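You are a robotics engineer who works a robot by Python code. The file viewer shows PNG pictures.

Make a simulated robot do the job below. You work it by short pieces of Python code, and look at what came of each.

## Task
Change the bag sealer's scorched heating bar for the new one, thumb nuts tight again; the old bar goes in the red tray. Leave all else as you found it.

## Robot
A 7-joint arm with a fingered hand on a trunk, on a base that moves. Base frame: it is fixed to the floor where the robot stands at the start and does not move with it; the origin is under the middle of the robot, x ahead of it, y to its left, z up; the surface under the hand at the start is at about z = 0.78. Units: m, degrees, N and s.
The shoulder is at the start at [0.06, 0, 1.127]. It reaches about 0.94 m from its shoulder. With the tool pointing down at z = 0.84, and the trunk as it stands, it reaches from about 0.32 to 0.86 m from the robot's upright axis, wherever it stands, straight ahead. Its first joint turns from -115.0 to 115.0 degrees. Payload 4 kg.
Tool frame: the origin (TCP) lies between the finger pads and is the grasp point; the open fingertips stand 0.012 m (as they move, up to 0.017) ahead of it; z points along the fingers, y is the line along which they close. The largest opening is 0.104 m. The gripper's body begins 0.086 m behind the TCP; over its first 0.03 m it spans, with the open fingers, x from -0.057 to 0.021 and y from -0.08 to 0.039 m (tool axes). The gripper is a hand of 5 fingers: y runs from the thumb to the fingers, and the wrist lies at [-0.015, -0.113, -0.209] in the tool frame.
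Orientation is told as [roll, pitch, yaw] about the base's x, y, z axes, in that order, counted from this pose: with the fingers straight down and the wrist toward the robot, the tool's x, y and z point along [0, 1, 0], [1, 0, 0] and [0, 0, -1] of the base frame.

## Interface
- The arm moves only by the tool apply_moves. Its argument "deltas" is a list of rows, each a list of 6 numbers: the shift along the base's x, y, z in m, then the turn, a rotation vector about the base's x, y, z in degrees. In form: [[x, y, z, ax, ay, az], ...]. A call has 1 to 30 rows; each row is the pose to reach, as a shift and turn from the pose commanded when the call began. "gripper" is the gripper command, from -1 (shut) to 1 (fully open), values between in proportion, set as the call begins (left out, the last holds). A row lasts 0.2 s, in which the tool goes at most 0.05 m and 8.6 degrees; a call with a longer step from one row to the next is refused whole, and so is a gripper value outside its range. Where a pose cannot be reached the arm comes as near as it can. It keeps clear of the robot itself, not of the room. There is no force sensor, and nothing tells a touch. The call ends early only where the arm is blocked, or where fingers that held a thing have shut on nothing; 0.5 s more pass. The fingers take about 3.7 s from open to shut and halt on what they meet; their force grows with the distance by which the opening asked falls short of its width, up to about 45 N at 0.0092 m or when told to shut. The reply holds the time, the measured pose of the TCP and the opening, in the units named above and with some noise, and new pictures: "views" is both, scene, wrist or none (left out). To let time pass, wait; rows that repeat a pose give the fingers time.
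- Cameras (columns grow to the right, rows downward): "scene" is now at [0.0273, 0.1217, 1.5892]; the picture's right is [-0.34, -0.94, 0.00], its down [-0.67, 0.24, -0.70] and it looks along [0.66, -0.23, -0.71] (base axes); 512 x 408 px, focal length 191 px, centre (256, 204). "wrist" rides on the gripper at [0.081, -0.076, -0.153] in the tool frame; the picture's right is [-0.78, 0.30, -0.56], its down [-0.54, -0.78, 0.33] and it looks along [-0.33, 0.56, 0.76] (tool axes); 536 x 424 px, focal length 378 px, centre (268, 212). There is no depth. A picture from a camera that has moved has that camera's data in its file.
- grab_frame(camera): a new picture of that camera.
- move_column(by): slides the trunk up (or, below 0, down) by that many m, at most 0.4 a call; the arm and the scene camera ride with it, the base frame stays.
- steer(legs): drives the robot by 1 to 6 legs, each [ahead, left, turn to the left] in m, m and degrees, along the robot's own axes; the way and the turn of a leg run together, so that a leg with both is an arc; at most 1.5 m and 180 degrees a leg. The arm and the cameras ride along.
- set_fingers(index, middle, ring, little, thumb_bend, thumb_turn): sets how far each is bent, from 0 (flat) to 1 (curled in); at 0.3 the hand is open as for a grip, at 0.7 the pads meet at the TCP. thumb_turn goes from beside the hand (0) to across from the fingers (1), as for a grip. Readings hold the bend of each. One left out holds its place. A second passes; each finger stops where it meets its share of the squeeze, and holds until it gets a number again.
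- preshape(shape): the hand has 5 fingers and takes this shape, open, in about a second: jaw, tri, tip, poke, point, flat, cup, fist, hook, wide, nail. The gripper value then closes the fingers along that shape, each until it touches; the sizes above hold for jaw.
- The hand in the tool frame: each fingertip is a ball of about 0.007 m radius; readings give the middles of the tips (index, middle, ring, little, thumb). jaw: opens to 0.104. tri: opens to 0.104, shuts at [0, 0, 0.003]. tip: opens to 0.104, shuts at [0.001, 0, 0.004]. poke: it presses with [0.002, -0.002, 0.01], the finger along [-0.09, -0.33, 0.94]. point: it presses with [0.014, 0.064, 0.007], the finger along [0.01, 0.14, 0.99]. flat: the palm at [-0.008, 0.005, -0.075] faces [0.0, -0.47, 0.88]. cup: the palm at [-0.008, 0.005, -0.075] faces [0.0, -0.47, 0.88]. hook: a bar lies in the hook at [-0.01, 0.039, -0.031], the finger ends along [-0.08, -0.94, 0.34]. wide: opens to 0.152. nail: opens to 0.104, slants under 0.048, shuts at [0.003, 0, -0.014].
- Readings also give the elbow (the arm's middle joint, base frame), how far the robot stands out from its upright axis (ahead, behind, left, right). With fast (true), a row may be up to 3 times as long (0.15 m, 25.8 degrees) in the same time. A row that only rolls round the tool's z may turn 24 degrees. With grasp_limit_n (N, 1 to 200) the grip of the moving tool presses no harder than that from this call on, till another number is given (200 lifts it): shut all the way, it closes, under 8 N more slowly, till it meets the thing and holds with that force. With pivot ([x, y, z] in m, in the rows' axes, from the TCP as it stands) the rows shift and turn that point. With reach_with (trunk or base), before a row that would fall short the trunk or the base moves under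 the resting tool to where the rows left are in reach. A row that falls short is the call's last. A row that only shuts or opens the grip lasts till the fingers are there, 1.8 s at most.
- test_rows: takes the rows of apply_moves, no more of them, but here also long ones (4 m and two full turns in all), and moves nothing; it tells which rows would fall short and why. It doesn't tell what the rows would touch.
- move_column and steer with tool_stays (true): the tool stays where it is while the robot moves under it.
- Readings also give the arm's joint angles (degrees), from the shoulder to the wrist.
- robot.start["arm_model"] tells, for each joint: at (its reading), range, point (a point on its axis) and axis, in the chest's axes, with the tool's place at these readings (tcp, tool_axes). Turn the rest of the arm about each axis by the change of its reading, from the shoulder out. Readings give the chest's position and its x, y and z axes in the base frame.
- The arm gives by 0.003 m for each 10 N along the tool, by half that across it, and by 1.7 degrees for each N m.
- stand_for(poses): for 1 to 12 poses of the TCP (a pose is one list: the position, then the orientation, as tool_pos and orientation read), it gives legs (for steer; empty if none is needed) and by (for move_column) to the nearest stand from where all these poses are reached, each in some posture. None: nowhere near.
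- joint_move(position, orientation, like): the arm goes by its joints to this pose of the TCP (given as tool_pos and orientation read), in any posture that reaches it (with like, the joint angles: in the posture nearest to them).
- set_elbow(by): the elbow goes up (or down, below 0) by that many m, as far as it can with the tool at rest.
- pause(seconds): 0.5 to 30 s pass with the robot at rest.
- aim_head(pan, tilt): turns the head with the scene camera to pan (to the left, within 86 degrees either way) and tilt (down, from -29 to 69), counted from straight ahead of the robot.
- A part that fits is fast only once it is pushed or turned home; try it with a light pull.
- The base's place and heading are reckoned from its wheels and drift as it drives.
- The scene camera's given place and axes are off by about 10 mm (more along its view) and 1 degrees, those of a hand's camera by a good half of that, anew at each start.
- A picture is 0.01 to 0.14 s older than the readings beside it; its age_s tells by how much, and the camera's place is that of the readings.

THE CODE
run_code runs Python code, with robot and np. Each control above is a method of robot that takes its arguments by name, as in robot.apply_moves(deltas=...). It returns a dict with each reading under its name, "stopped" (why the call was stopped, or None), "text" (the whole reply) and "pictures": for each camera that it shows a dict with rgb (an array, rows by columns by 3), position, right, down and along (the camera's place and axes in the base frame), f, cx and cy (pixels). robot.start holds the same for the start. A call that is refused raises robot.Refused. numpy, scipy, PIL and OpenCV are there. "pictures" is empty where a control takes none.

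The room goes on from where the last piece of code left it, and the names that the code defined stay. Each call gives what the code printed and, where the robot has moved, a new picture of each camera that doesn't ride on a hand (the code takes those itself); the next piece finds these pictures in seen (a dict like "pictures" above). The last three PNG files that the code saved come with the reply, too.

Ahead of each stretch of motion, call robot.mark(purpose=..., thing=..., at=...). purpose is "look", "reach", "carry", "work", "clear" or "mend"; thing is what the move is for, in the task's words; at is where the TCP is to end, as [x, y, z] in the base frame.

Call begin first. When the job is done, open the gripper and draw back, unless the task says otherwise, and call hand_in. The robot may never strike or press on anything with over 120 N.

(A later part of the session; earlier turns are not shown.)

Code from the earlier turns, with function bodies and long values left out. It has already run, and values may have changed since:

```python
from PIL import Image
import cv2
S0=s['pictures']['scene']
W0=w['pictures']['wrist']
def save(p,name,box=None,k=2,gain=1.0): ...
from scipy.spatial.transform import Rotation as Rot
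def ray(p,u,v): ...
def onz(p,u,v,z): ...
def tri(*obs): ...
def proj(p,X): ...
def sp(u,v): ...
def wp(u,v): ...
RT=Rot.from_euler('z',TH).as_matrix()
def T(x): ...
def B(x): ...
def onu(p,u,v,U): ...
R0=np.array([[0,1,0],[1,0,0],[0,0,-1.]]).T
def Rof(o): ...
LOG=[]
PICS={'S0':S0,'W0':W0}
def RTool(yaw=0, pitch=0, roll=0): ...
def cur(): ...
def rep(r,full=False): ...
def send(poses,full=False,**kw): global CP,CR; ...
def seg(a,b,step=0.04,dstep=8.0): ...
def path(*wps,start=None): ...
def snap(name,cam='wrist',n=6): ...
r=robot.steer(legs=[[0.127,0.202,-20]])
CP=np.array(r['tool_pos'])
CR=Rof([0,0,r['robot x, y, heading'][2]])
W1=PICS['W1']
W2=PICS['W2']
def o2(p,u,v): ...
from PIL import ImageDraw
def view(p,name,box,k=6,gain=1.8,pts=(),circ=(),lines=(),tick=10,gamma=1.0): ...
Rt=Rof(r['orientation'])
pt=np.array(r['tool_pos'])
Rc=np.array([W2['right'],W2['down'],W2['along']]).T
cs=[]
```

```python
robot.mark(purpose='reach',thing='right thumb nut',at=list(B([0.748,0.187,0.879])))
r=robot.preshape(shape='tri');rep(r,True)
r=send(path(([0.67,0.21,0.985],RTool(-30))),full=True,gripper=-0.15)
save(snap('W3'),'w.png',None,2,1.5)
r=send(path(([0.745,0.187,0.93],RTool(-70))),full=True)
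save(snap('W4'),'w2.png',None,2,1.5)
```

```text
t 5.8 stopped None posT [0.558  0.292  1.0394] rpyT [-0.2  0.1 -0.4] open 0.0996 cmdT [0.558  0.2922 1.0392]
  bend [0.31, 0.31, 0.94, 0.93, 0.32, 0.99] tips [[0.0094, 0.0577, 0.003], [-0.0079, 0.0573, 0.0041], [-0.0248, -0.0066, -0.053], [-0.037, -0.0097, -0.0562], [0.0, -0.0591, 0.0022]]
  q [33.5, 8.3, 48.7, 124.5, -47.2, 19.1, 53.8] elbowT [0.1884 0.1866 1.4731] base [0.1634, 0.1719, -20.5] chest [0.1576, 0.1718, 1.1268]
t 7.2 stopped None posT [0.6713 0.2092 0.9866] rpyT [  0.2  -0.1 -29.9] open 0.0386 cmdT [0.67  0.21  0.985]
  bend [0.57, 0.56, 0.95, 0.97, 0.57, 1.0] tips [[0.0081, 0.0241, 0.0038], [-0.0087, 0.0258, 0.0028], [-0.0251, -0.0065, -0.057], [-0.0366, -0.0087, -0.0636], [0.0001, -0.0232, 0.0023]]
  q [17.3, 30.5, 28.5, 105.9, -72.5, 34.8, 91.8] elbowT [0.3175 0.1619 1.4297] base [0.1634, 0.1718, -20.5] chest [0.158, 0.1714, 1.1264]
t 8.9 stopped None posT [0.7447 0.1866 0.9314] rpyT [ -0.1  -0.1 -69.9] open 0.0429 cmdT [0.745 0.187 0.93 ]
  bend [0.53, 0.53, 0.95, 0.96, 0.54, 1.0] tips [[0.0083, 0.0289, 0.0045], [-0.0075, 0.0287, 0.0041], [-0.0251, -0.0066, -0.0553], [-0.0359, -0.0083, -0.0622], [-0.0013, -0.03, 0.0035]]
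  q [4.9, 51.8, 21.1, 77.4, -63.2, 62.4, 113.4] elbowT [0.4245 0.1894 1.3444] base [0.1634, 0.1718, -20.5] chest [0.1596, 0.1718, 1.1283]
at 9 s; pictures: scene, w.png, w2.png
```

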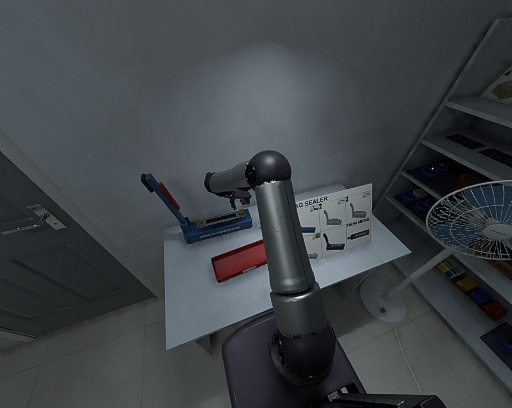

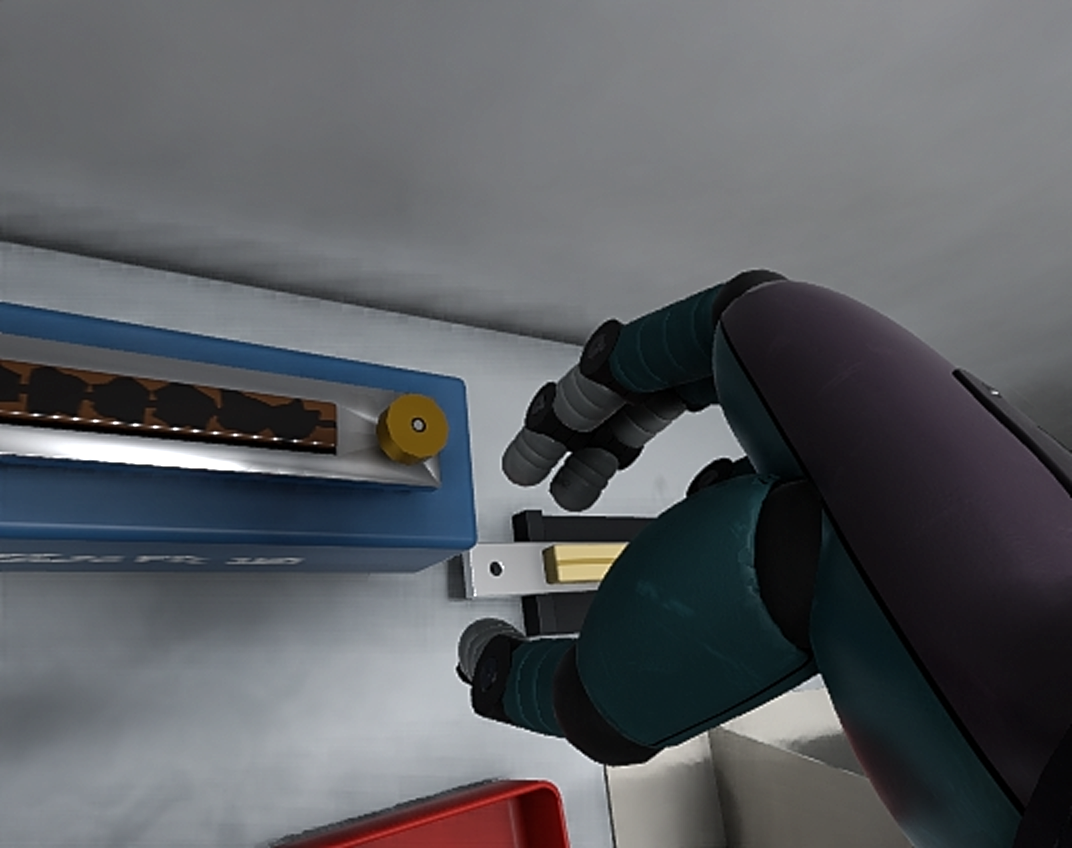

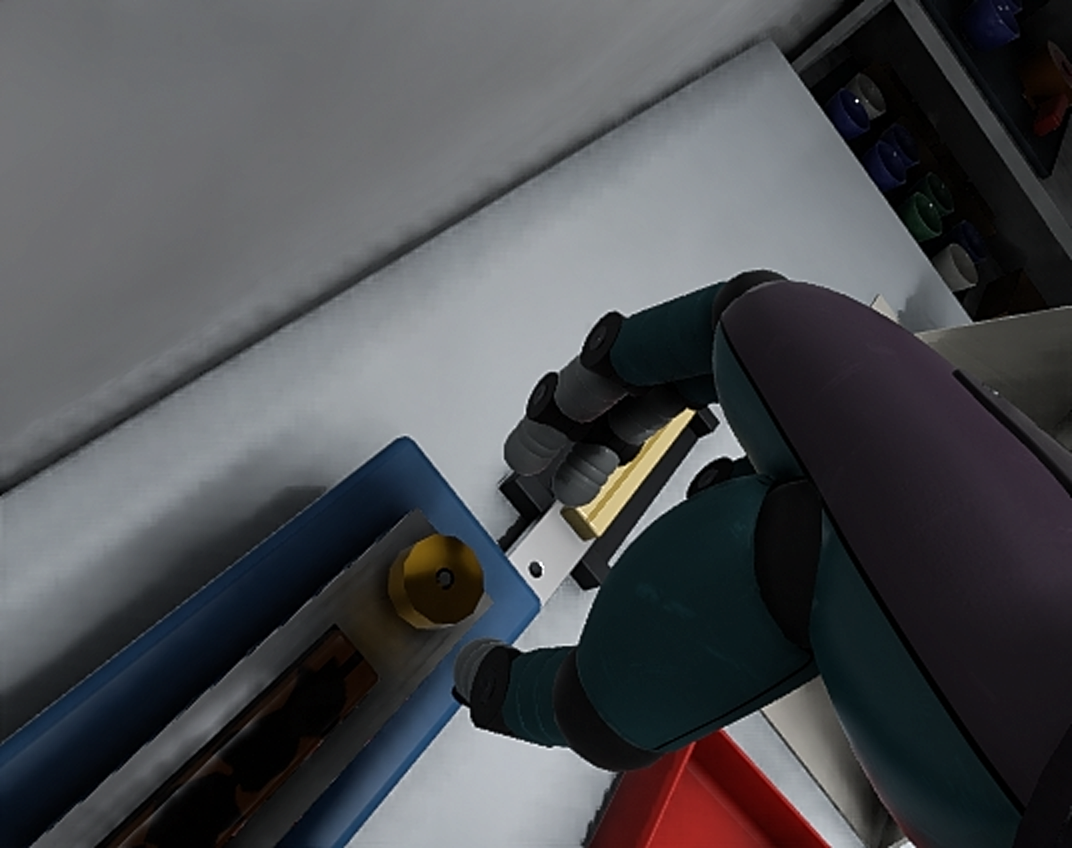

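```python
W3=PICS['W3'];W4=PICS['W4']
save(snap('S4','scene',16),'s.png',(290,175,385,265),11,1.3)
view(W3,'w.png',(150,175,300,320),7,2.0,gamma=0.9)
view(W4,'w2.png',(150,205,310,360),7,2.0,gamma=0.8)
```

```text
at 9 s; pictures: s.png, w.png, w2.png
```

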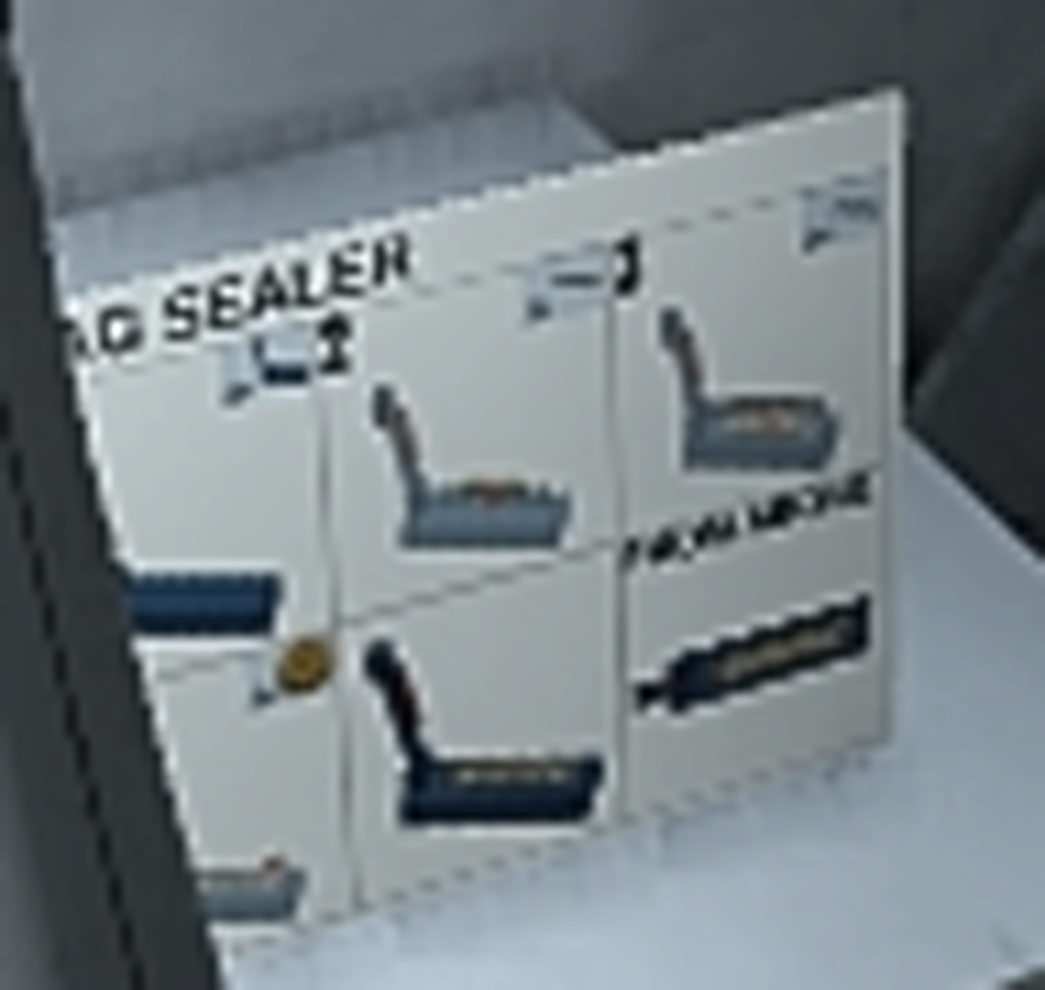

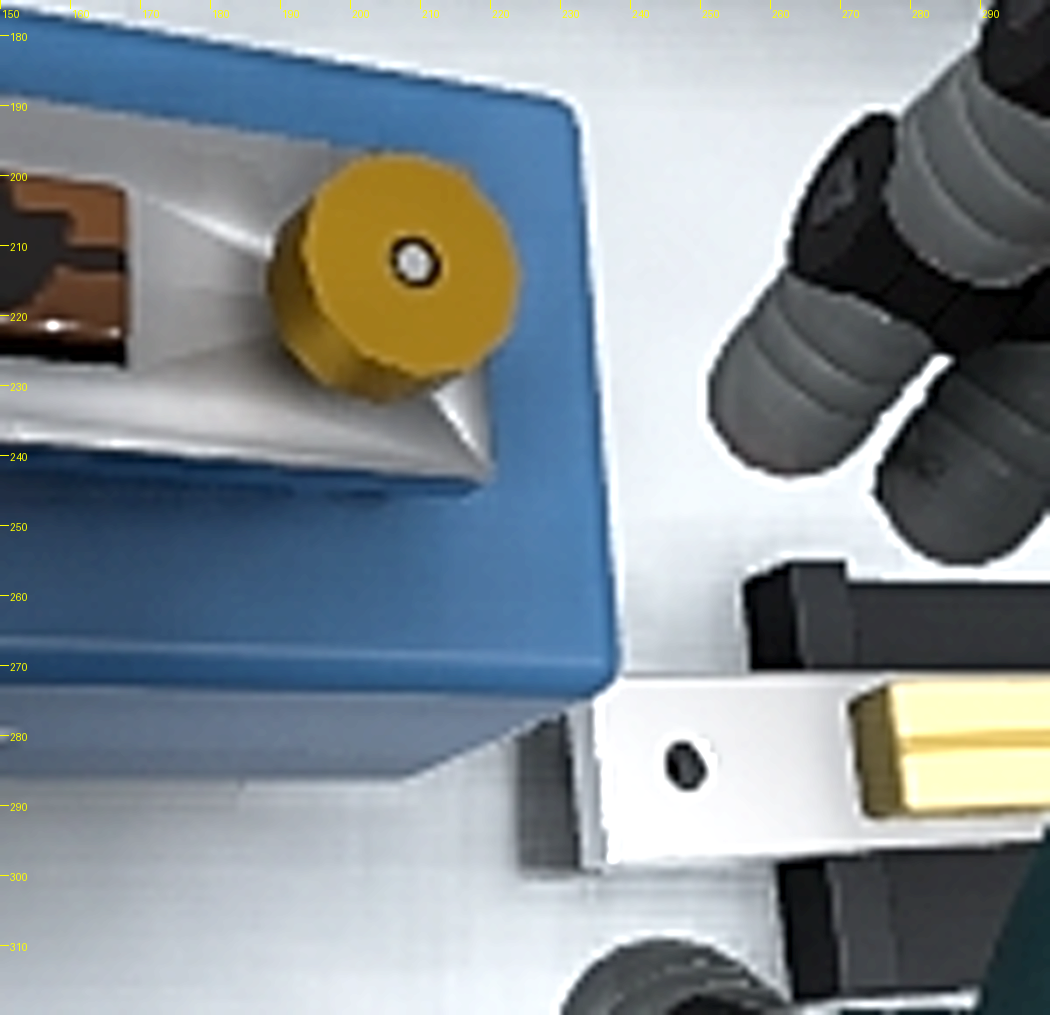

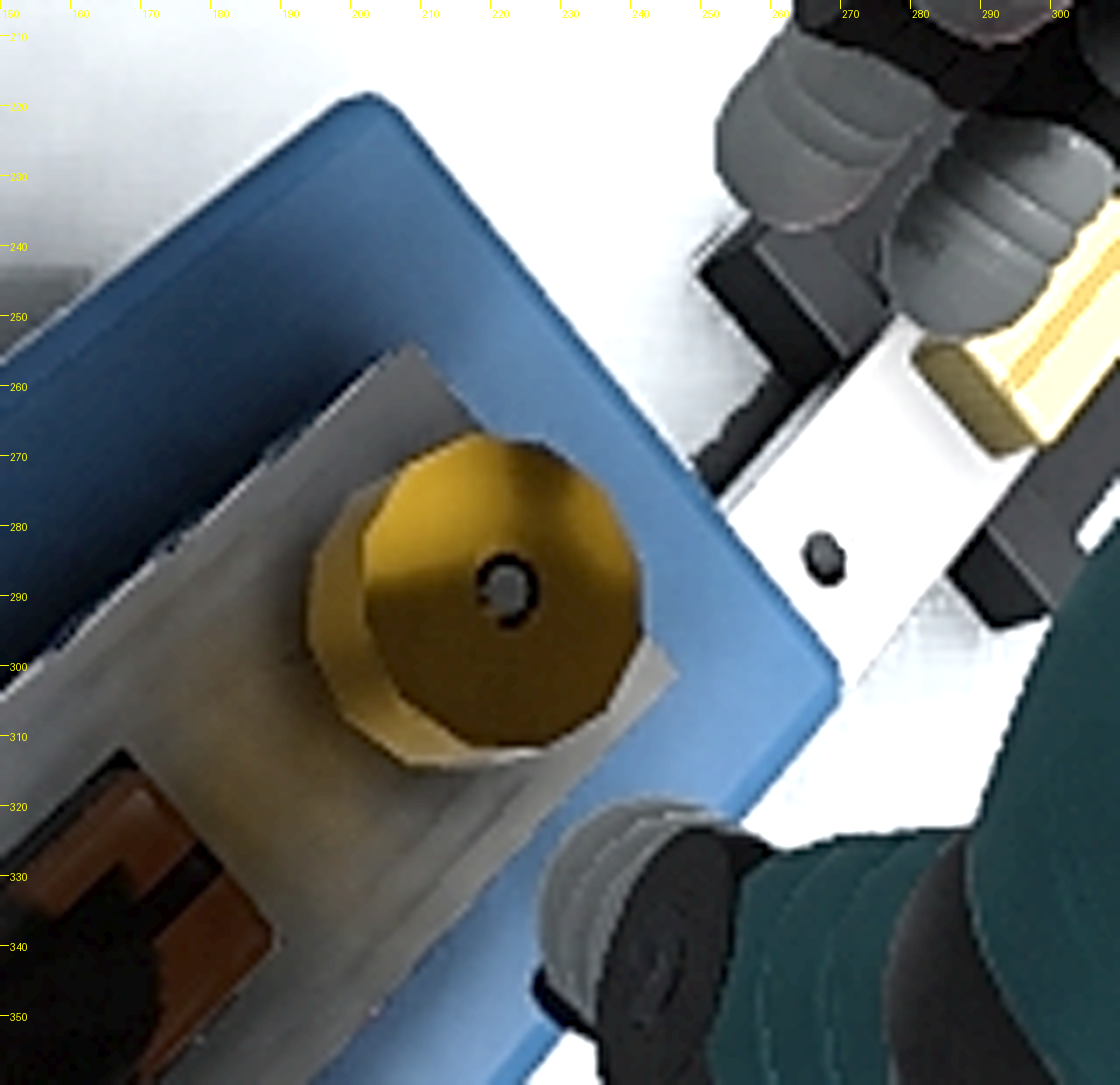

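```python
from scipy.optimize import least_squares
W0['read']=robot.start;W0['cmd']=(T(robot.start['tool_pos']),RT.T@Rof([0,0,0]))
for n in ['W0','W1','W2','W3','W4']:
    p=PICS[n];rd=p['read'];Rt=Rof(rd['orientation']);Rc=np.array([p['right'],p['down'],p['along']]).T
    print(n,Rt.T@(p['position']-rd['tool_pos']),Rot.from_matrix(Rt.T@Rc).as_rotvec(degrees=True))
CAMt0=np.array([0.081,-0.076,-0.153])
CAMR0=Rot.from_matrix([Rof(PICS[n]['read']['orientation']).T@np.array([PICS[n]['right'],PICS[n]['down'],PICS[n]['along']]).T for n in ['W0','W1','W2','W3','W4']]).mean().as_matrix()
F=377.7
OBS={'nutR':{'W0':(221.2,38.6),'W3':(209.1,212.4),'W4':(222.4,289.4)},
'nutL':{'W1':(262.5,48),'W2':(158.3,95.4)},
'holeL':{'W0':(210,139.2),'W3':(248,284.4),'W4':(267.9,284.9)},
'plFR':{'W0':(212.8,63.2),'W3':(220.4,243.6),'W4':(247,301.3)},
'plBR':{'W0':(234.4,55.4),'W4':(208.7,253.7)},
'wFR':{'W0':(195.6,28.8),'W3':(168.1,227.4),'W4':(189.6,339.3)},
'wBR':{'W0':(206.2,25),'W4':(167.6,311.9)},
'plFL':{'W1':(239.5,49),'W2':(128.7,105)},
'wFL':{'W1':(265,74.5),'W2':(172.6,127.3)},
'brk':{'W1':(220.5,38),'W2':(98.5,96)},
}
TIPOBS=[('W3',0,(263,231.3)),('W3',1,(286.7,244.2)),('W4',0,(264,225.8)),('W4',1,(288,241.8)),('W2',0,(270,222.8)),('W2',1,(293,238.2)),('W2',2,(318.5,249.5))]
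def toolpose(p):
    rd=p['read'];return T(rd['tool_pos']),RT.T@Rof(rd['orientation'])
def pj(Xc): return np.array([268+F*Xc[0]/Xc[2],212+F*Xc[1]/Xc[2]])
PT={}
def BA(verbose=True):
    global CAMt,CAMR,PT,ADJ,BOFF
    names=list(OBS);ims=sorted({i for n in names for i in OBS[n]})
    X0=[PT[n] if n in PT else T(tri(*[(PICS[i],*uv) for i,uv in OBS[n].items()])[0]) for n in names]
    x0=np.concatenate([np.zeros(9),np.ravel(X0),np.zeros(6*len(ims))])
    tp={i:toolpose(PICS[i]) for i in ims}
    def un(x):
        ct=CAMt0+x[:3];cR=CAMR0@Rot.from_rotvec(x[3:6]).as_matrix()
        X=x[9:9+3*len(names)].reshape(-1,3);A=x[9+3*len(names):].reshape(-1,6);P={}
        for i,a in zip(ims,A):
            p,R=tp[i];p=p+a[:3];R=Rot.from_rotvec(a[3:]).as_matrix()@R
            if i in('W0','W1'):
                Q=Rot.from_euler('z',x[8]).as_matrix();p=Q@p+[x[6],x[7],0];R=Q@R
            P[i]=(p,R)
        return ct,cR,X,A,P
    def res(x):
        ct,cR,X,A,P=un(x);o=[]
        for n,Xn in zip(names,X):
            for i,uv in OBS[n].items():
                p,R=P[i];o+=list((pj(cR.T@(R.T@(Xn-p)-ct))-uv)/0.5)
        for i,k,uv in TIPOBS: o+=list((pj(cR.T@(np.array(PICS[i]['read']['fingertips'][k])-ct))-uv)/2.0)
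        o+=list(x[:3]/0.004)+list(x[3:6]/np.radians(0.5))+list(x[6:8]/0.006)+[x[8]/np.radians(0.6)]
        o+=list((A[:,:3]/0.0006).ravel())+list((A[:,3:]/np.radians(0.12)).ravel())
        return np.array(o)
    s=least_squares(res,x0,x_scale=1e-3,loss='soft_l1',f_scale=2)
    CAMt,CAMR,X,A,ADJ=un(s.x);sd=np.sqrt(np.diag(np.linalg.inv(s.jac.T@s.jac)))
    PT.update(dict(zip(names,X)))
    print('cost',s.cost,'cam',s.x[:3],np.degrees(s.x[3:6]),'sd',sd[:3],'base',s.x[6:8],np.degrees(s.x[8]))
    if verbose:
        for k,n in enumerate(names): print(n,X[k],sd[9+3*k:12+3*k])
    return s
s_=BA()
```

```text
W0 [ 0.0816 -0.0776 -0.1532] [-38.7273  38.4642 143.3694]
W1 [ 0.0823 -0.0759 -0.1526] [-38.6631  38.5698 143.448 ]
W2 [ 0.0789 -0.076  -0.153 ] [-38.4141  38.5631 143.6137]
W3 [ 0.0803 -0.0768 -0.1526] [-38.715   38.2224 143.5366]
W4 [ 0.0813 -0.0753 -0.153 ] [-38.5367  38.4288 143.7545]
cost 4.625908986734008 cam [-0.002  -0.0024 -0.0011] [0.0643 0.1427 0.1151] sd [0.0018 0.002  0.0025] base [ 0.0034 -0.0004] 0.008282188315780278
nutR [0.7453 0.1824 0.8821] [0.0008 0.0014 0.0019]
nutL [0.7487 0.3901 0.8835] [0.0063 0.0019 0.0064]
holeL [0.6994 0.1054 0.8052] [0.0012 0.0014 0.0024]
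plFR [0.724  0.1667 0.867 ] [0.0008 0.0013 0.0019]
plBR [0.7647 0.1646 0.8658] [0.0008 0.0014 0.0021]
wFR [0.7362 0.2115 0.8672] [0.0009 0.0015 0.002 ]
wBR [0.7568 0.2107 0.8674] [0.0009 0.0015 0.0021]
plFL [0.7295 0.4075 0.8677] [0.0059 0.0022 0.0067]
wFL [0.7365 0.3619 0.87  ] [0.0058 0.0017 0.0065]
brk [0.7251 0.4347 0.8577] [0.006  0.0027 0.007 ]
at 9 s; pictures: none, as the robot has not moved
```

```python
def toolpose(p):
    rd=p['read'];Ra=Rof(rd['orientation']);pa=np.array(rd['tool_pos'])
    Rb=Rot.from_matrix(np.array([p['right'],p['down'],p['along']]).T).as_matrix()@CAMR0.T
    R=Rot.from_matrix([Ra,Rb]).mean().as_matrix()
    pb=np.array(p['position'])-R@CAMt0
    return T((pa+pb)/2),RT.T@R
def pose_of(n): return ADJ[n] if n in ADJ else toolpose(PICS[n])
def pw(n,X):
    p,R=pose_of(n);return pj(CAMR.T@(R.T@(np.array(X)-p)-CAMt))
def ptool(X): return pj(CAMR.T@(np.array(X)-CAMt))
def rayT(n,u,v):
    p,R=pose_of(n);d=R@CAMR@np.array([(u-268)/F,(v-212)/F,1]);return p+R@CAMt,d/np.linalg.norm(d)
def hit(n,u,v,val,ax=2):
    o,d=rayT(n,u,v);return o+d*(val-o[ax])/d[ax]
def ring(c,r,n=36): return [np.array(c)+[r*np.cos(a),r*np.sin(a),0] for a in np.linspace(0,2*np.pi,n+1)]
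def tipc(n):
    return [(ptool(t),0.007*F/(CAMR.T@(np.array(t)-CAMt))[2]) for t in np.array(PICS[n]['read']['fingertips'])[[0,1,4]]]
s_=BA()
r=send(path(([0.7455,0.1828,0.90],RTool(-75),0.03),([0.7455,0.1828,0.8805],RTool(-75),0.01))),full=True)
p=snap('W5');N=PT['nutR']
view(p,'w.png',(180,200,330,370),6,2.0,gamma=0.8,lines=[[pw('W5',x) for x in ring(N,0.013)],[pw('W5',x) for x in ring(N-[0,0,0.015],0.013)]],circ=tipc('W5'),pts=[pw('W5',PT[k]) for k in PT])
```

```text
Traceback (most recent call last):
  File "code11", line 20
    r=send(path(([0.7455,0.1828,0.90],RTool(-75),0.03),([0.7455,0.1828,0.8805],RTool(-75),0.01))),full=True)
                                                                                                           ^
SyntaxError: unmatched ')'
at 9 s; pictures: none, as the robot has not moved
```

```python
def toolpose(p):
    rd=p['read'];Ra=Rof(rd['orientation']);pa=np.array(rd['tool_pos'])
    Rb=Rot.from_matrix(np.array([p['right'],p['down'],p['along']]).T).as_matrix()@CAMR0.T
    R=Rot.from_matrix([Ra,Rb]).mean().as_matrix()
    pb=np.array(p['position'])-R@CAMt0
    return T((pa+pb)/2),RT.T@R
def pose_of(n): return ADJ[n] if n in ADJ else toolpose(PICS[n])
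def pw(n,X):
    p,R=pose_of(n);return pj(CAMR.T@(R.T@(np.array(X)-p)-CAMt))
def ptool(X): return pj(CAMR.T@(np.array(X)-CAMt))
def rayT(n,u,v):
    p,R=pose_of(n);d=R@CAMR@np.array([(u-268)/F,(v-212)/F,1]);return p+R@CAMt,d/np.linalg.norm(d)
def hit(n,u,v,val,ax=2):
    o,d=rayT(n,u,v);return o+d*(val-o[ax])/d[ax]
def ring(c,r,n=36): return [np.array(c)+[r*np.cos(a),r*np.sin(a),0] for a in np.linspace(0,2*np.pi,n+1)]
def tipc(n):
    return [(ptool(t),0.007*F/(CAMR.T@(np.array(t)-CAMt))[2]) for t in np.array(PICS[n]['read']['fingertips'])[[0,1,4]]]
def go(*wps,**kw): return send(path(*wps),**kw)
s_=BA()
r=go(([0.7455,0.1828,0.90],RTool(-75),0.03),([0.7455,0.1828,0.8805],RTool(-75),0.01),full=True)
p=snap('W5');N=PT['nutR']
view(p,'w.png',(180,200,330,370),6,2.0,gamma=0.8,lines=[[pw('W5',x) for x in ring(N,0.013)],[pw('W5',x) for x in ring(N-[0,0,0.015],0.013)]],circ=tipc('W5'),pts=[pw('W5',PT[k]) for k in PT])
```

```text
cost 4.6488311943247655 cam [-0.0021 -0.0024 -0.001 ] [0.1018 0.1347 0.1097] sd [0.0018 0.002  0.0025] base [ 0.0016 -0.0011] -0.10299369081498447
nutR [0.7452 0.1814 0.8804] [0.0008 0.0014 0.0019]
nutL [0.7506 0.3897 0.8816] [0.0063 0.0019 0.0065]
holeL [0.699  0.1039 0.803 ] [0.0012 0.0014 0.0024]
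plFR [0.7238 0.1656 0.8652] [0.0008 0.0013 0.0019]
plBR [0.7647 0.1634 0.8641] [0.0008 0.0014 0.0021]
wFR [0.736  0.2107 0.8653] [0.0009 0.0015 0.002 ]
wBR [0.7569 0.2098 0.8656] [0.0009 0.0015 0.0021]
plFL [0.7314 0.4072 0.8657] [0.0059 0.0022 0.0067]
wFL [0.7383 0.3613 0.868 ] [0.0058 0.0017 0.0065]
brk [0.7269 0.4346 0.8556] [0.006  0.0027 0.0071]
t 10.3 stopped None posT [0.7463 0.1818 0.8838] rpyT [ -0.2  -0.  -74.7] open 0.0442 cmdT [0.7455 0.1828 0.8805]
  bend [0.53, 0.53, 0.95, 0.96, 0.53, 1.0] tips [[0.0083, 0.0289, 0.0045], [-0.0075, 0.0287, 0.0041], [-0.0251, -0.0066, -0.0553], [-0.0359, -0.0083, -0.0622], [-0.0013, -0.03, 0.0035]]
  q [3.0, 57.8, 18.4, 74.3, -62.8, 62.0, 118.6] elbowT [0.4425 0.1966 1.3175] base [0.1634, 0.1718, -20.5] chest [0.1592, 0.1719, 1.1284]
at 10 s; pictures: scene, w.png
```

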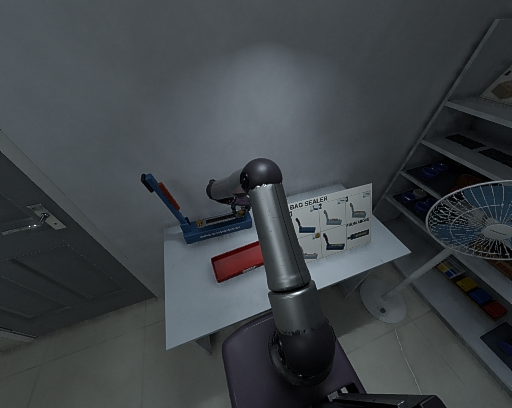

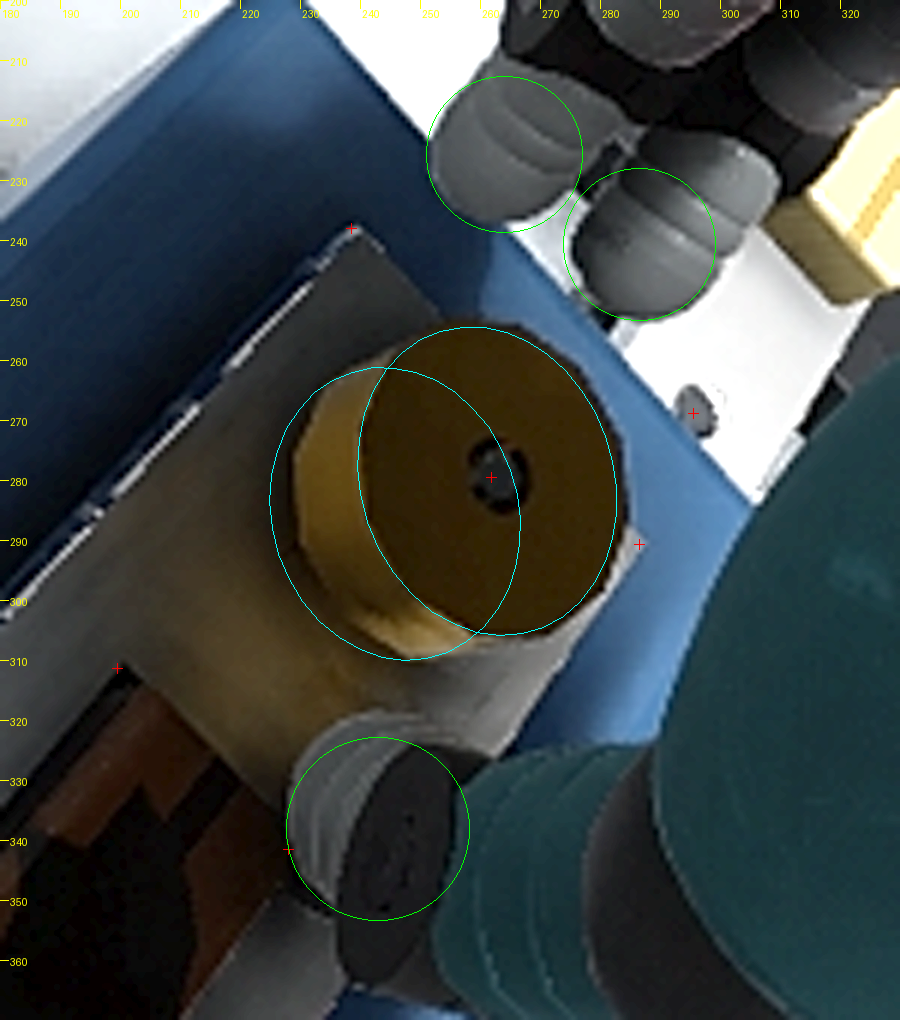

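```python
def add(im,box,k,**pts):
    for n,(x,y) in pts.items(): OBS.setdefault(n,{})[im]=(box[0]+x/k,box[1]+y/k)
add('W5',(180,200),6,nutR=(498,475),holeL=(697,412),plFR=(640,544),plBR=(359,225),wBR=(125,665))
AM=robot.start['arm_model']
def FK(q,allp=False):
    R=np.eye(3);t=np.zeros(3);pts=[]
    for a,p,q0,qq in zip(AM['axis'],AM['point'],AM['at'],q):
        a=np.array(a)/np.linalg.norm(a);p=np.array(p);pts.append(R@p+t)
        Q=Rot.from_rotvec(a*np.radians(qq-q0)).as_matrix()
        t=R@(p-Q@p)+t;R=R@Q
    out=(R@np.array(AM['tcp'])+t,R@np.array(AM['tool_axes']).T)
    return out+(pts,) if allp else out
CH=np.array([0.158,0.1717,1.127]);CHR=Rot.from_euler('z',-20.45,degrees=True).as_matrix()
def cmp(n):
    p=PICS[n];rd=p['read'];c=p['cmd'][0]
    pb=T(np.array(p['position'])-RT@p['cmd'][1]@CAMt0)
    print(n,'read',(T(rd['tool_pos'])-c)*1e3,'cam',(pb-c)*1e3,'fk',(T(CH+CHR@FK(rd['joint angles'])[0])-c)*1e3,'adj',(pose_of(n)[0]-c)*1e3)
s_=BA()
for n in ['W2','W3','W4','W5']: cmp(n)
p,R=pose_of('W5');print('nut in tool',R.T@(PT['nutR']-p))
```

```text
cost 5.58050012722273 cam [-0.0019 -0.0027 -0.0008] [0.1438 0.2414 0.0803] sd [0.0017 0.0019 0.0023] base [ 0.0014 -0.0009] -0.1162650232227297
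nutR [0.7452 0.1813 0.8807] [0.0007 0.0012 0.0016]
nutL [0.7501 0.3894 0.8825] [0.0058 0.0018 0.006 ]
holeL [0.6989 0.1037 0.8036] [0.0011 0.0012 0.0019]
plFR [0.7238 0.1655 0.8654] [0.0008 0.0012 0.0016]
plBR [0.7646 0.1633 0.8646] [0.0007 0.0013 0.0018]
wFR [0.736  0.2105 0.8656] [0.0008 0.0013 0.0017]
wBR [0.7568 0.2097 0.8661] [0.0008 0.0014 0.0019]
plFL [0.7309 0.4069 0.8666] [0.0055 0.002  0.0062]
wFL [0.738  0.3611 0.8688] [0.0054 0.0016 0.006 ]
brk [0.7264 0.4342 0.8566] [0.0056 0.0024 0.0065]
W2 read [0. 0. 0.] cam [ 0.0917 -1.6546 -0.1   ] fk [0.5548 0.3233 2.2215] adj [-0.012  -0.8665 -0.0567]
W3 read [ 1.3268 -0.7749  1.6   ] cam [-0.3676 -1.3758  1.3   ] fk [-0.3099 -1.7243  2.0381] adj [ 0.6737 -0.9281  1.3232]
W4 read [-0.3285 -0.351   1.4   ] cam [ 0.15   -0.4961  1.1   ] fk [-1.1575 -0.5311  1.7484] adj [-0.1449 -0.7716  1.379 ]
W5 read [ 0.8218 -0.9777  3.3   ] cam [-0.1496 -0.1087  3.6   ] fk [0.3367 0.6444 4.0947] adj [ 0.4393 -0.5334  3.5231]
nut in tool [-0.001   0.0007  0.0033]
at 10 s; pictures: none, as the robot has not moved
```

```python
p=snap('W5b');cmp('W5b');print(p['age_s'])
print(np.abs(p['rgb'].astype(float)-PICS['W5']['rgb']).mean())
view(p,'w.png',(180,200,330,370),6,2.0,gamma=0.8,pts=[OBS[k]['W5'] for k in OBS if 'W5' in OBS[k]])
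```

```text
W5b read [ 0.8218 -0.9777  3.3   ] cam [-0.1496 -0.1087  3.6   ] fk [0.3367 0.6444 4.0947] adj [ 0.3497 -0.7265  3.5582]
0.081
0.7373128461466254
at 10 s; pictures: w.png
```

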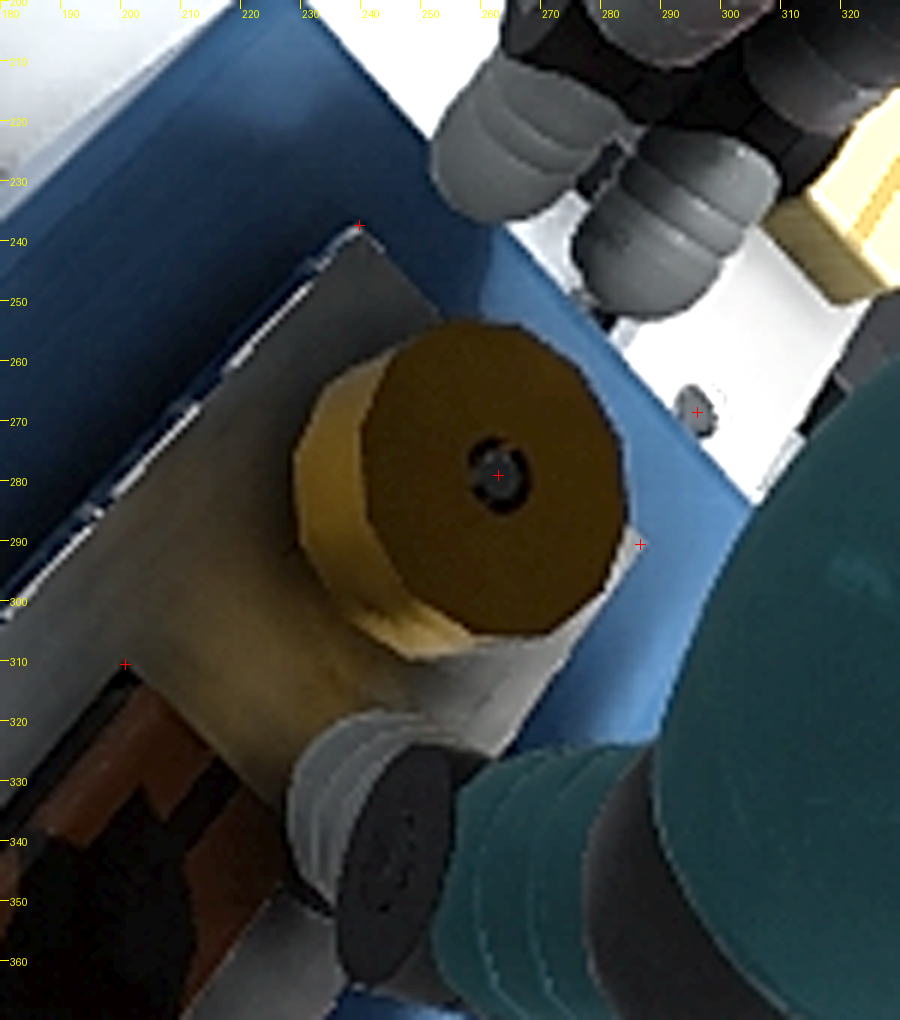

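```python
def shift(a,b,box):
    A=cv2.cvtColor(PICS[a]['rgb'],cv2.COLOR_RGB2GRAY).astype(np.float32);Bb=cv2.cvtColor(PICS[b]['rgb'],cv2.COLOR_RGB2GRAY).astype(np.float32)
    k=8;m=6
    t=cv2.resize(A[box[1]:box[3],box[0]:box[2]],None,fx=k,fy=k,interpolation=cv2.INTER_CUBIC)
    s=cv2.resize(Bb[box[1]-m:box[3]+m,box[0]-m:box[2]+m],None,fx=k,fy=k,interpolation=cv2.INTER_CUBIC)
    _,v,_,l=cv2.minMaxLoc(cv2.matchTemplate(s,t,cv2.TM_CCOEFF_NORMED));return np.array(l)/k-m,round(v,2)
print('thumb',shift('W4','W5',(231,326,262,350)),'index',shift('W4','W5',(257,205,280,228)),'hand',shift('W4','W5',(360,200,430,300)))
PRI=np.array([0.005,0.005,0.010]);EXTRA=[]
def BA(verbose=True):
    global CAMt,CAMR,PT,ADJ
    names=[n for n in OBS if len(OBS[n])>1];ims=sorted({i for n in names for i in OBS[n]})
    X0=[PT[n] if n in PT else T(tri(*[(PICS[i],*uv) for i,uv in OBS[n].items()])[0]) for n in names]
    x0=np.concatenate([np.zeros(9),np.ravel(X0),np.zeros(6*len(ims))])
    tp={i:toolpose(PICS[i]) for i in ims}
    def un(x):
        ct=CAMt0+x[:3];cR=CAMR0@Rot.from_rotvec(x[3:6]).as_matrix()
        X=x[9:9+3*len(names)].reshape(-1,3);A=x[9+3*len(names):].reshape(-1,6);P={}
        RA=Rot.from_rotvec(A[:,3:]).as_matrix();Q=Rot.from_rotvec([0,0,x[8]]).as_matrix()
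        for i,a,Ra in zip(ims,A,RA):
            p,R=tp[i];p=p+a[:3];R=Ra@R
            if i in('W0','W1'): p=Q@p+[x[6],x[7],0];R=Q@R
            P[i]=(p,R)
        return ct,cR,X,A,P
    def res(x):
        ct,cR,X,A,P=un(x);o=[]
        for n,Xn in zip(names,X):
            for i,uv in OBS[n].items():
                p,R=P[i];o+=list((pj(cR.T@(R.T@(Xn-p)-ct))-uv)/0.5)
        for i,k,uv in TIPOBS: o+=list((pj(cR.T@(np.array(PICS[i]['read']['fingertips'][k])-ct))-uv)/2.0)
        o+=list(CAMR0.T@x[:3]/PRI)+list(x[3:6]/np.radians(0.6))+list(x[6:8]/0.006)+[x[8]/np.radians(0.6)]
        o+=list((A[:,:3]/0.0005).ravel())+list((A[:,3:]/np.radians(0.1)).ravel())
        D=dict(zip(names,X))
        for f in EXTRA: o+=list(np.atleast_1d(f(D,P)))
        return np.array(o)
    s=least_squares(res,x0,x_scale=1e-3,loss='soft_l1',f_scale=2)
    CAMt,CAMR,X,A,ADJ=un(s.x);sd=np.sqrt(np.diag(np.linalg.inv(s.jac.T@s.jac)))
    PT.update(dict(zip(names,X)))
    print('cost',s.cost,'cam',s.x[:3],np.degrees(s.x[3:6]),'sd',sd[:3],'base',s.x[6:8],np.degrees(s.x[8]))
    if verbose:
        for k,n in enumerate(names): print(n,X[k],sd[9+3*k:12+3*k])
    return s
EXTRA.append(lambda D,P:[(D[k][2]-D['plFR'][2])/0.0005 for k in('plBR','wFR','wBR','plFL','wFL')]+[(D['nutL'][2]-D['nutR'][2])/0.0003])
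s_=BA()
p,R=pose_of('W5');print('nut in tool',R.T@(PT['nutR']-p))
a=view(PICS['W4'],None,(215,300,295,390),7,2.5,gamma=0.8);b=view(PICS['W5'],None,(215,300,295,390),7,2.5,gamma=0.8)
Image.fromarray(np.hstack([a,b])).save('w.png')
```

```text
thumb (array([1.125, 0.25 ]), 0.95) index (array([0., 0.]), 1.0) hand (array([0., 0.]), 0.99)
cost 6.734051265211666 cam [-0.0009 -0.0038 -0.0021] [0.1639 0.3212 0.1071] sd [0.002  0.0023 0.0028] base [ 0.0005 -0.0025] -0.03405992880529461
nutR [0.7452 0.1817 0.8809] [0.0007 0.0013 0.0015]
nutL [0.7523 0.3902 0.8809] [0.0018 0.0018 0.0015]
holeL [0.6987 0.1037 0.8035] [0.001  0.0011 0.0016]
plFR [0.7237 0.1658 0.8655] [0.0007 0.0012 0.0015]
plBR [0.7648 0.1638 0.8652] [0.0007 0.0013 0.0015]
wFR [0.736  0.2111 0.8656] [0.0008 0.0015 0.0015]
wBR [0.7569 0.2101 0.8658] [0.0008 0.0016 0.0016]
plFL [0.7323 0.4078 0.8655] [0.0018 0.0019 0.0016]
wFL [0.7414 0.3617 0.8656] [0.0017 0.0017 0.0016]
brk [0.7285 0.4355 0.8544] [0.0028 0.0022 0.003 ]
nut in tool [-0.0008  0.0003  0.0031]
at 10 s; pictures: w.png
```

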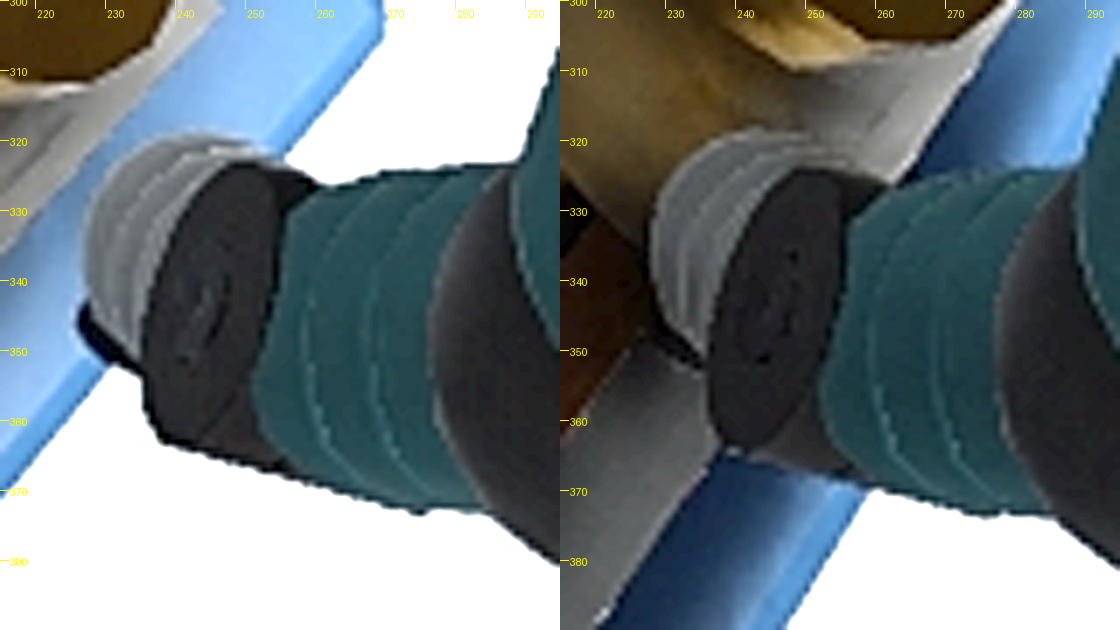

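```python
def gv(op): return 2*op/0.104-1
r=go(([0.7452,0.1824,0.878],RTool(-75),0.0015),full=True,gripper=gv(0.034))
p=snap('W6');cmp('W6');N=PT['nutR']
view(p,'w.png',(180,200,330,370),6,2.0,gamma=0.8,lines=[[pw('W6',x) for x in ring(N,0.013)],[pw('W6',x) for x in ring(N-[0,0,0.012],0.013)]],circ=tipc('W6'),pts=[pw('W6',PT[k]) for k in PT])
```

```text
t 11.5 stopped None posT [0.747  0.181  0.8794] rpyT [ -0.2  -0.2 -74.7] open 0.034 cmdT [0.7452 0.1824 0.878 ]
  bend [0.57, 0.56, 0.96, 0.97, 0.58, 1.0] tips [[0.0095, 0.0257, 0.0041], [-0.0086, 0.0246, 0.0044], [-0.0247, -0.0067, -0.0563], [-0.0363, -0.0079, -0.0634], [0.0004, -0.0255, 0.0031]]
  q [2.9, 58.4, 18.1, 74.1, -63.0, 61.9, 118.9] elbowT [0.4454 0.1975 1.3109] base [0.1634, 0.1718, -20.5] chest [0.1598, 0.1716, 1.1282]
W6 read [ 1.8397 -1.3806  1.4   ] cam [1.731  0.3345 0.9   ] fk [ 0.3137 -0.7873  1.6026] adj [ 1.8177 -0.932   1.3913]
at 12 s; pictures: scene, w.png
```

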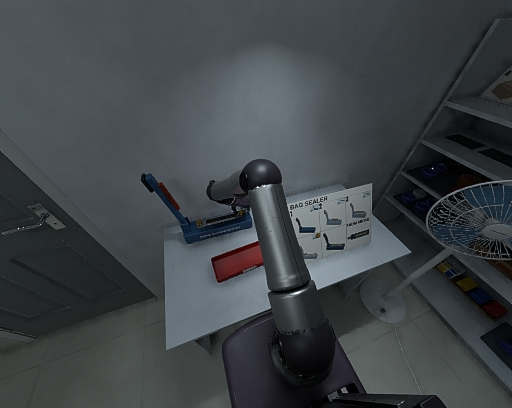

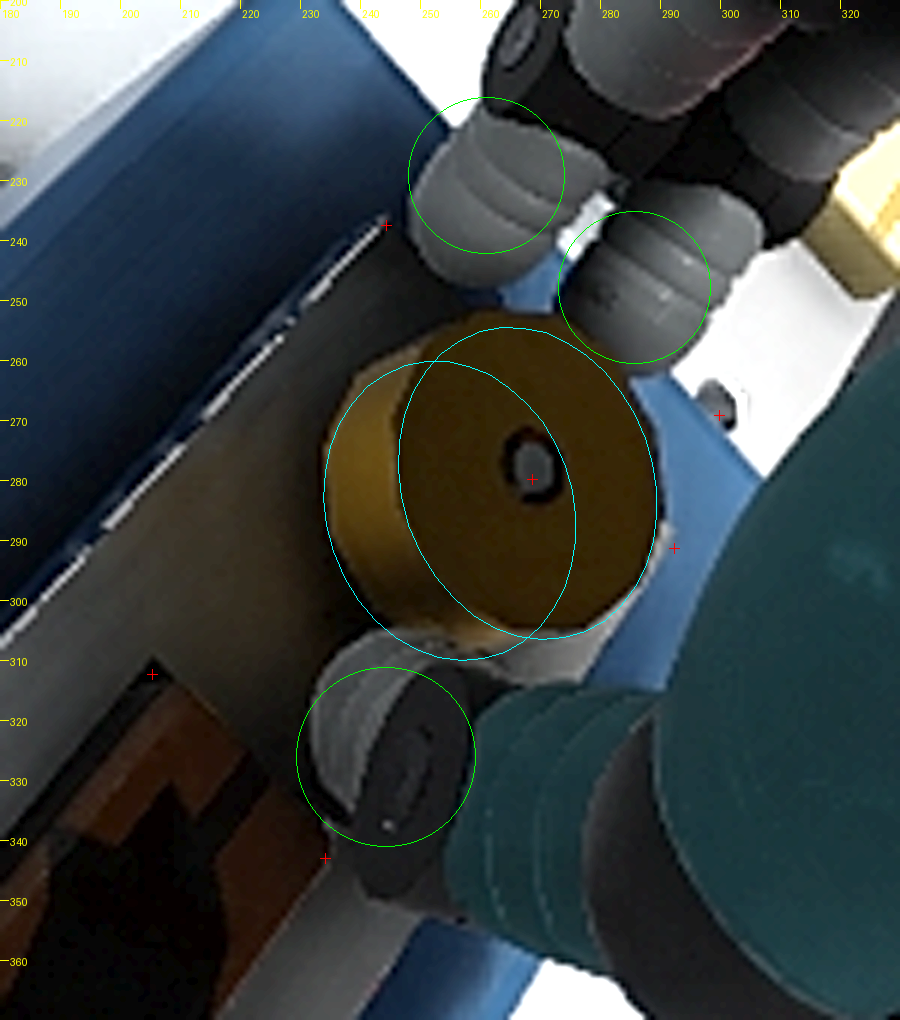

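```python
add('W6',(180,200),6,nutR=(533,465),holeL=(716,405),plFR=(673,535),plBR=(386,215),wBR=(158,661),rdgE=(255,762),rdgS=(180,785))
add('W5',(180,200),6,rdgE=(219,766),rdgS=(143,788))
add('W4',(150,205),7,rdgE=(210,858),rdgS=(123,862))
add('W3',(150,175),7,rdgE=(127,258),rdgS=(70,213))
s_=BA()
p,R=pose_of('W6');print('nut in tool',R.T@(PT['nutR']-p));cmp('W6');cmp('W5')
print(hit('W2',60+862/7,10+735/7,PT['wFL'][0]+0.019,0))
```

```text
cost 13.397621358901421 cam [-0.0003 -0.0046 -0.0022] [0.2136 0.4814 0.1608] sd [0.0018 0.0022 0.0025] base [-0.0006 -0.0033] -0.007214405240132946
nutR [0.7454 0.1815 0.8808] [0.0006 0.0012 0.0015]
nutL [0.7531 0.3901 0.8808] [0.0018 0.0018 0.0015]
holeL [0.6987 0.1031 0.8034] [0.0009 0.0011 0.0015]
plFR [0.7238 0.1656 0.8654] [0.0007 0.0012 0.0014]
plBR [0.7651 0.1636 0.8651] [0.0007 0.0012 0.0015]
wFR [0.7362 0.211  0.8655] [0.0008 0.0014 0.0015]
wBR [0.7571 0.21   0.8658] [0.0008 0.0014 0.0015]
plFL [0.7331 0.4077 0.8654] [0.0017 0.0018 0.0015]
wFL [0.7422 0.3614 0.8655] [0.0016 0.0016 0.0015]
brk [0.7294 0.4355 0.8543] [0.0028 0.0021 0.0029]
rdgE [0.747  0.2125 0.8707] [0.0008 0.0014 0.0015]
rdgS [0.7516 0.2186 0.8721] [0.0008 0.0015 0.0015]
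nut in tool [-0.0013  0.0003 -0.0014]
W6 read [ 1.8397 -1.3806  1.4   ] cam [1.731  0.3345 0.9   ] fk [ 0.3137 -0.7873  1.6026] adj [ 1.4364 -0.2339  1.4289]
W5 read [ 0.8218 -0.9777  3.3   ] cam [-0.1496 -0.1087  3.6   ] fk [0.3367 0.6444 4.0947] adj [ 0.5911 -0.8991  3.4913]
[0.7612 0.3592 0.8696]
at 12 s; pictures: none, as the robot has not moved
```

```python
robot.mark(purpose='work',thing='right thumb nut (unscrew)',at=list(B([0.745,0.1822,0.879])))
r=go(([0.7450,0.1822,0.8782],RTool(-75)),full=True,gripper=gv(0.012),grasp_limit_n=22)
def nutview(n,name,N=None,box=(190,205,340,365),k=6):
    N=PT['nutR'] if N is None else N
    return view(PICS[n],name,box,k,2.0,gamma=0.8,pts=[pw(n,PT[k]) for k in PT])
p=snap('W7');cmp('W7');nutview('W7','w.png')
```

```text
t 12.8 stopped None posT [0.7457 0.1832 0.8786] rpyT [ -0.2   0.  -74.6] open 0.0217 cmdT [0.745  0.1822 0.8782]
  bend [0.63, 0.64, 0.99, 1.0, 0.62, 1.0] tips [[0.0088, 0.0169, 0.0025], [-0.009, 0.0161, 0.0026], [-0.0253, -0.0069, -0.0622], [-0.0361, -0.0066, -0.0676], [-0.0001, -0.018, 0.0029]]
  q [2.9, 58.2, 18.1, 74.5, -63.0, 61.7, 119.1] elbowT [0.4459 0.1967 1.3136] base [0.1634, 0.1719, -20.5] chest [0.1601, 0.1721, 1.1283]
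W7 read [0.7148 0.9977 0.4   ] cam [0.2305 1.4054 0.4   ] fk [-0.7607  0.1381  1.3726] adj [0.5147 0.9174 0.5599]
at 13 s; pictures: scene, w.png
```

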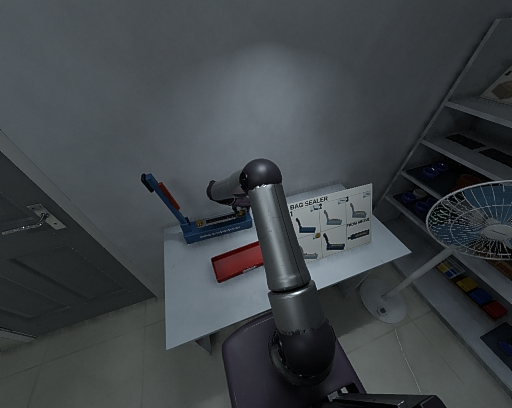

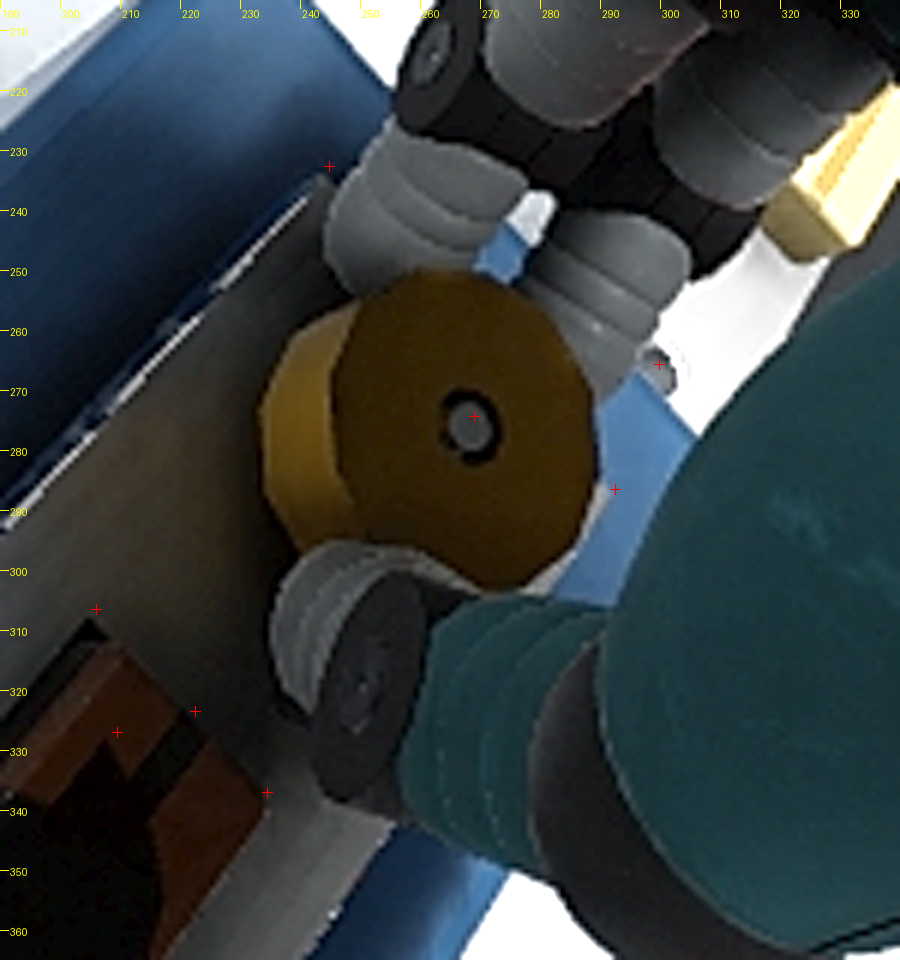

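```python
G=np.array([-0.0005,0.001,0])
def nutpose(N,z,yaw):
    R=RTool(yaw);return (np.array([N[0],N[1],z])-R@G,R)
def arc(N,y0,y1,z0,z1,step=20,first=None):
    ys=[y0];d=np.sign(y1-y0)
    for f in (first or []): ys.append(ys[-1]+d*f)
    n=int(np.ceil(abs(y1-ys[-1])/step));ys+=list(np.linspace(ys[-1],y1,n+1)[1:])
    return [nutpose(N,z0+(z1-z0)*(y-y0)/(y1-y0),y) for y in ys[1:]]
NR=np.array([0.7450,0.1818])
try:
    r=send(arc(NR,-75,15,0.8782,0.8785,16,[4,8]),full=True)
except robot.Refused as e: print(e)
p=snap('W8');cmp('W8');nutview('W8','w.png');save(p,'w2.png',None,2,1.5)
```

```text
t 14.9 stopped None posT [0.7445 0.1825 0.8798] rpyT [-0.1  0.2 15.3] open 0.0199 cmdT [0.7439 0.182  0.8785]
  bend [0.63, 0.64, 1.0, 1.0, 0.62, 1.0] tips [[0.0088, 0.0169, 0.0025], [-0.0104, 0.0164, 0.0031], [-0.0253, -0.0042, -0.065], [-0.0361, -0.0045, -0.0706], [0.0016, -0.015, 0.0017]]
  q [39.0, 60.3, 45.9, 89.7, -70.6, 17.4, 25.8] elbowT [0.3855 0.0232 1.2996] base [0.1634, 0.1718, -20.5] chest [0.1583, 0.171, 1.1279]
W8 read [0.563  0.5067 1.3   ] cam [-1.3742  0.4236  1.2   ] fk [-0.6619  0.3196  2.3363] adj [-0.4263  0.6256  1.176 ]
at 15 s; pictures: scene, w.png, w2.png
```

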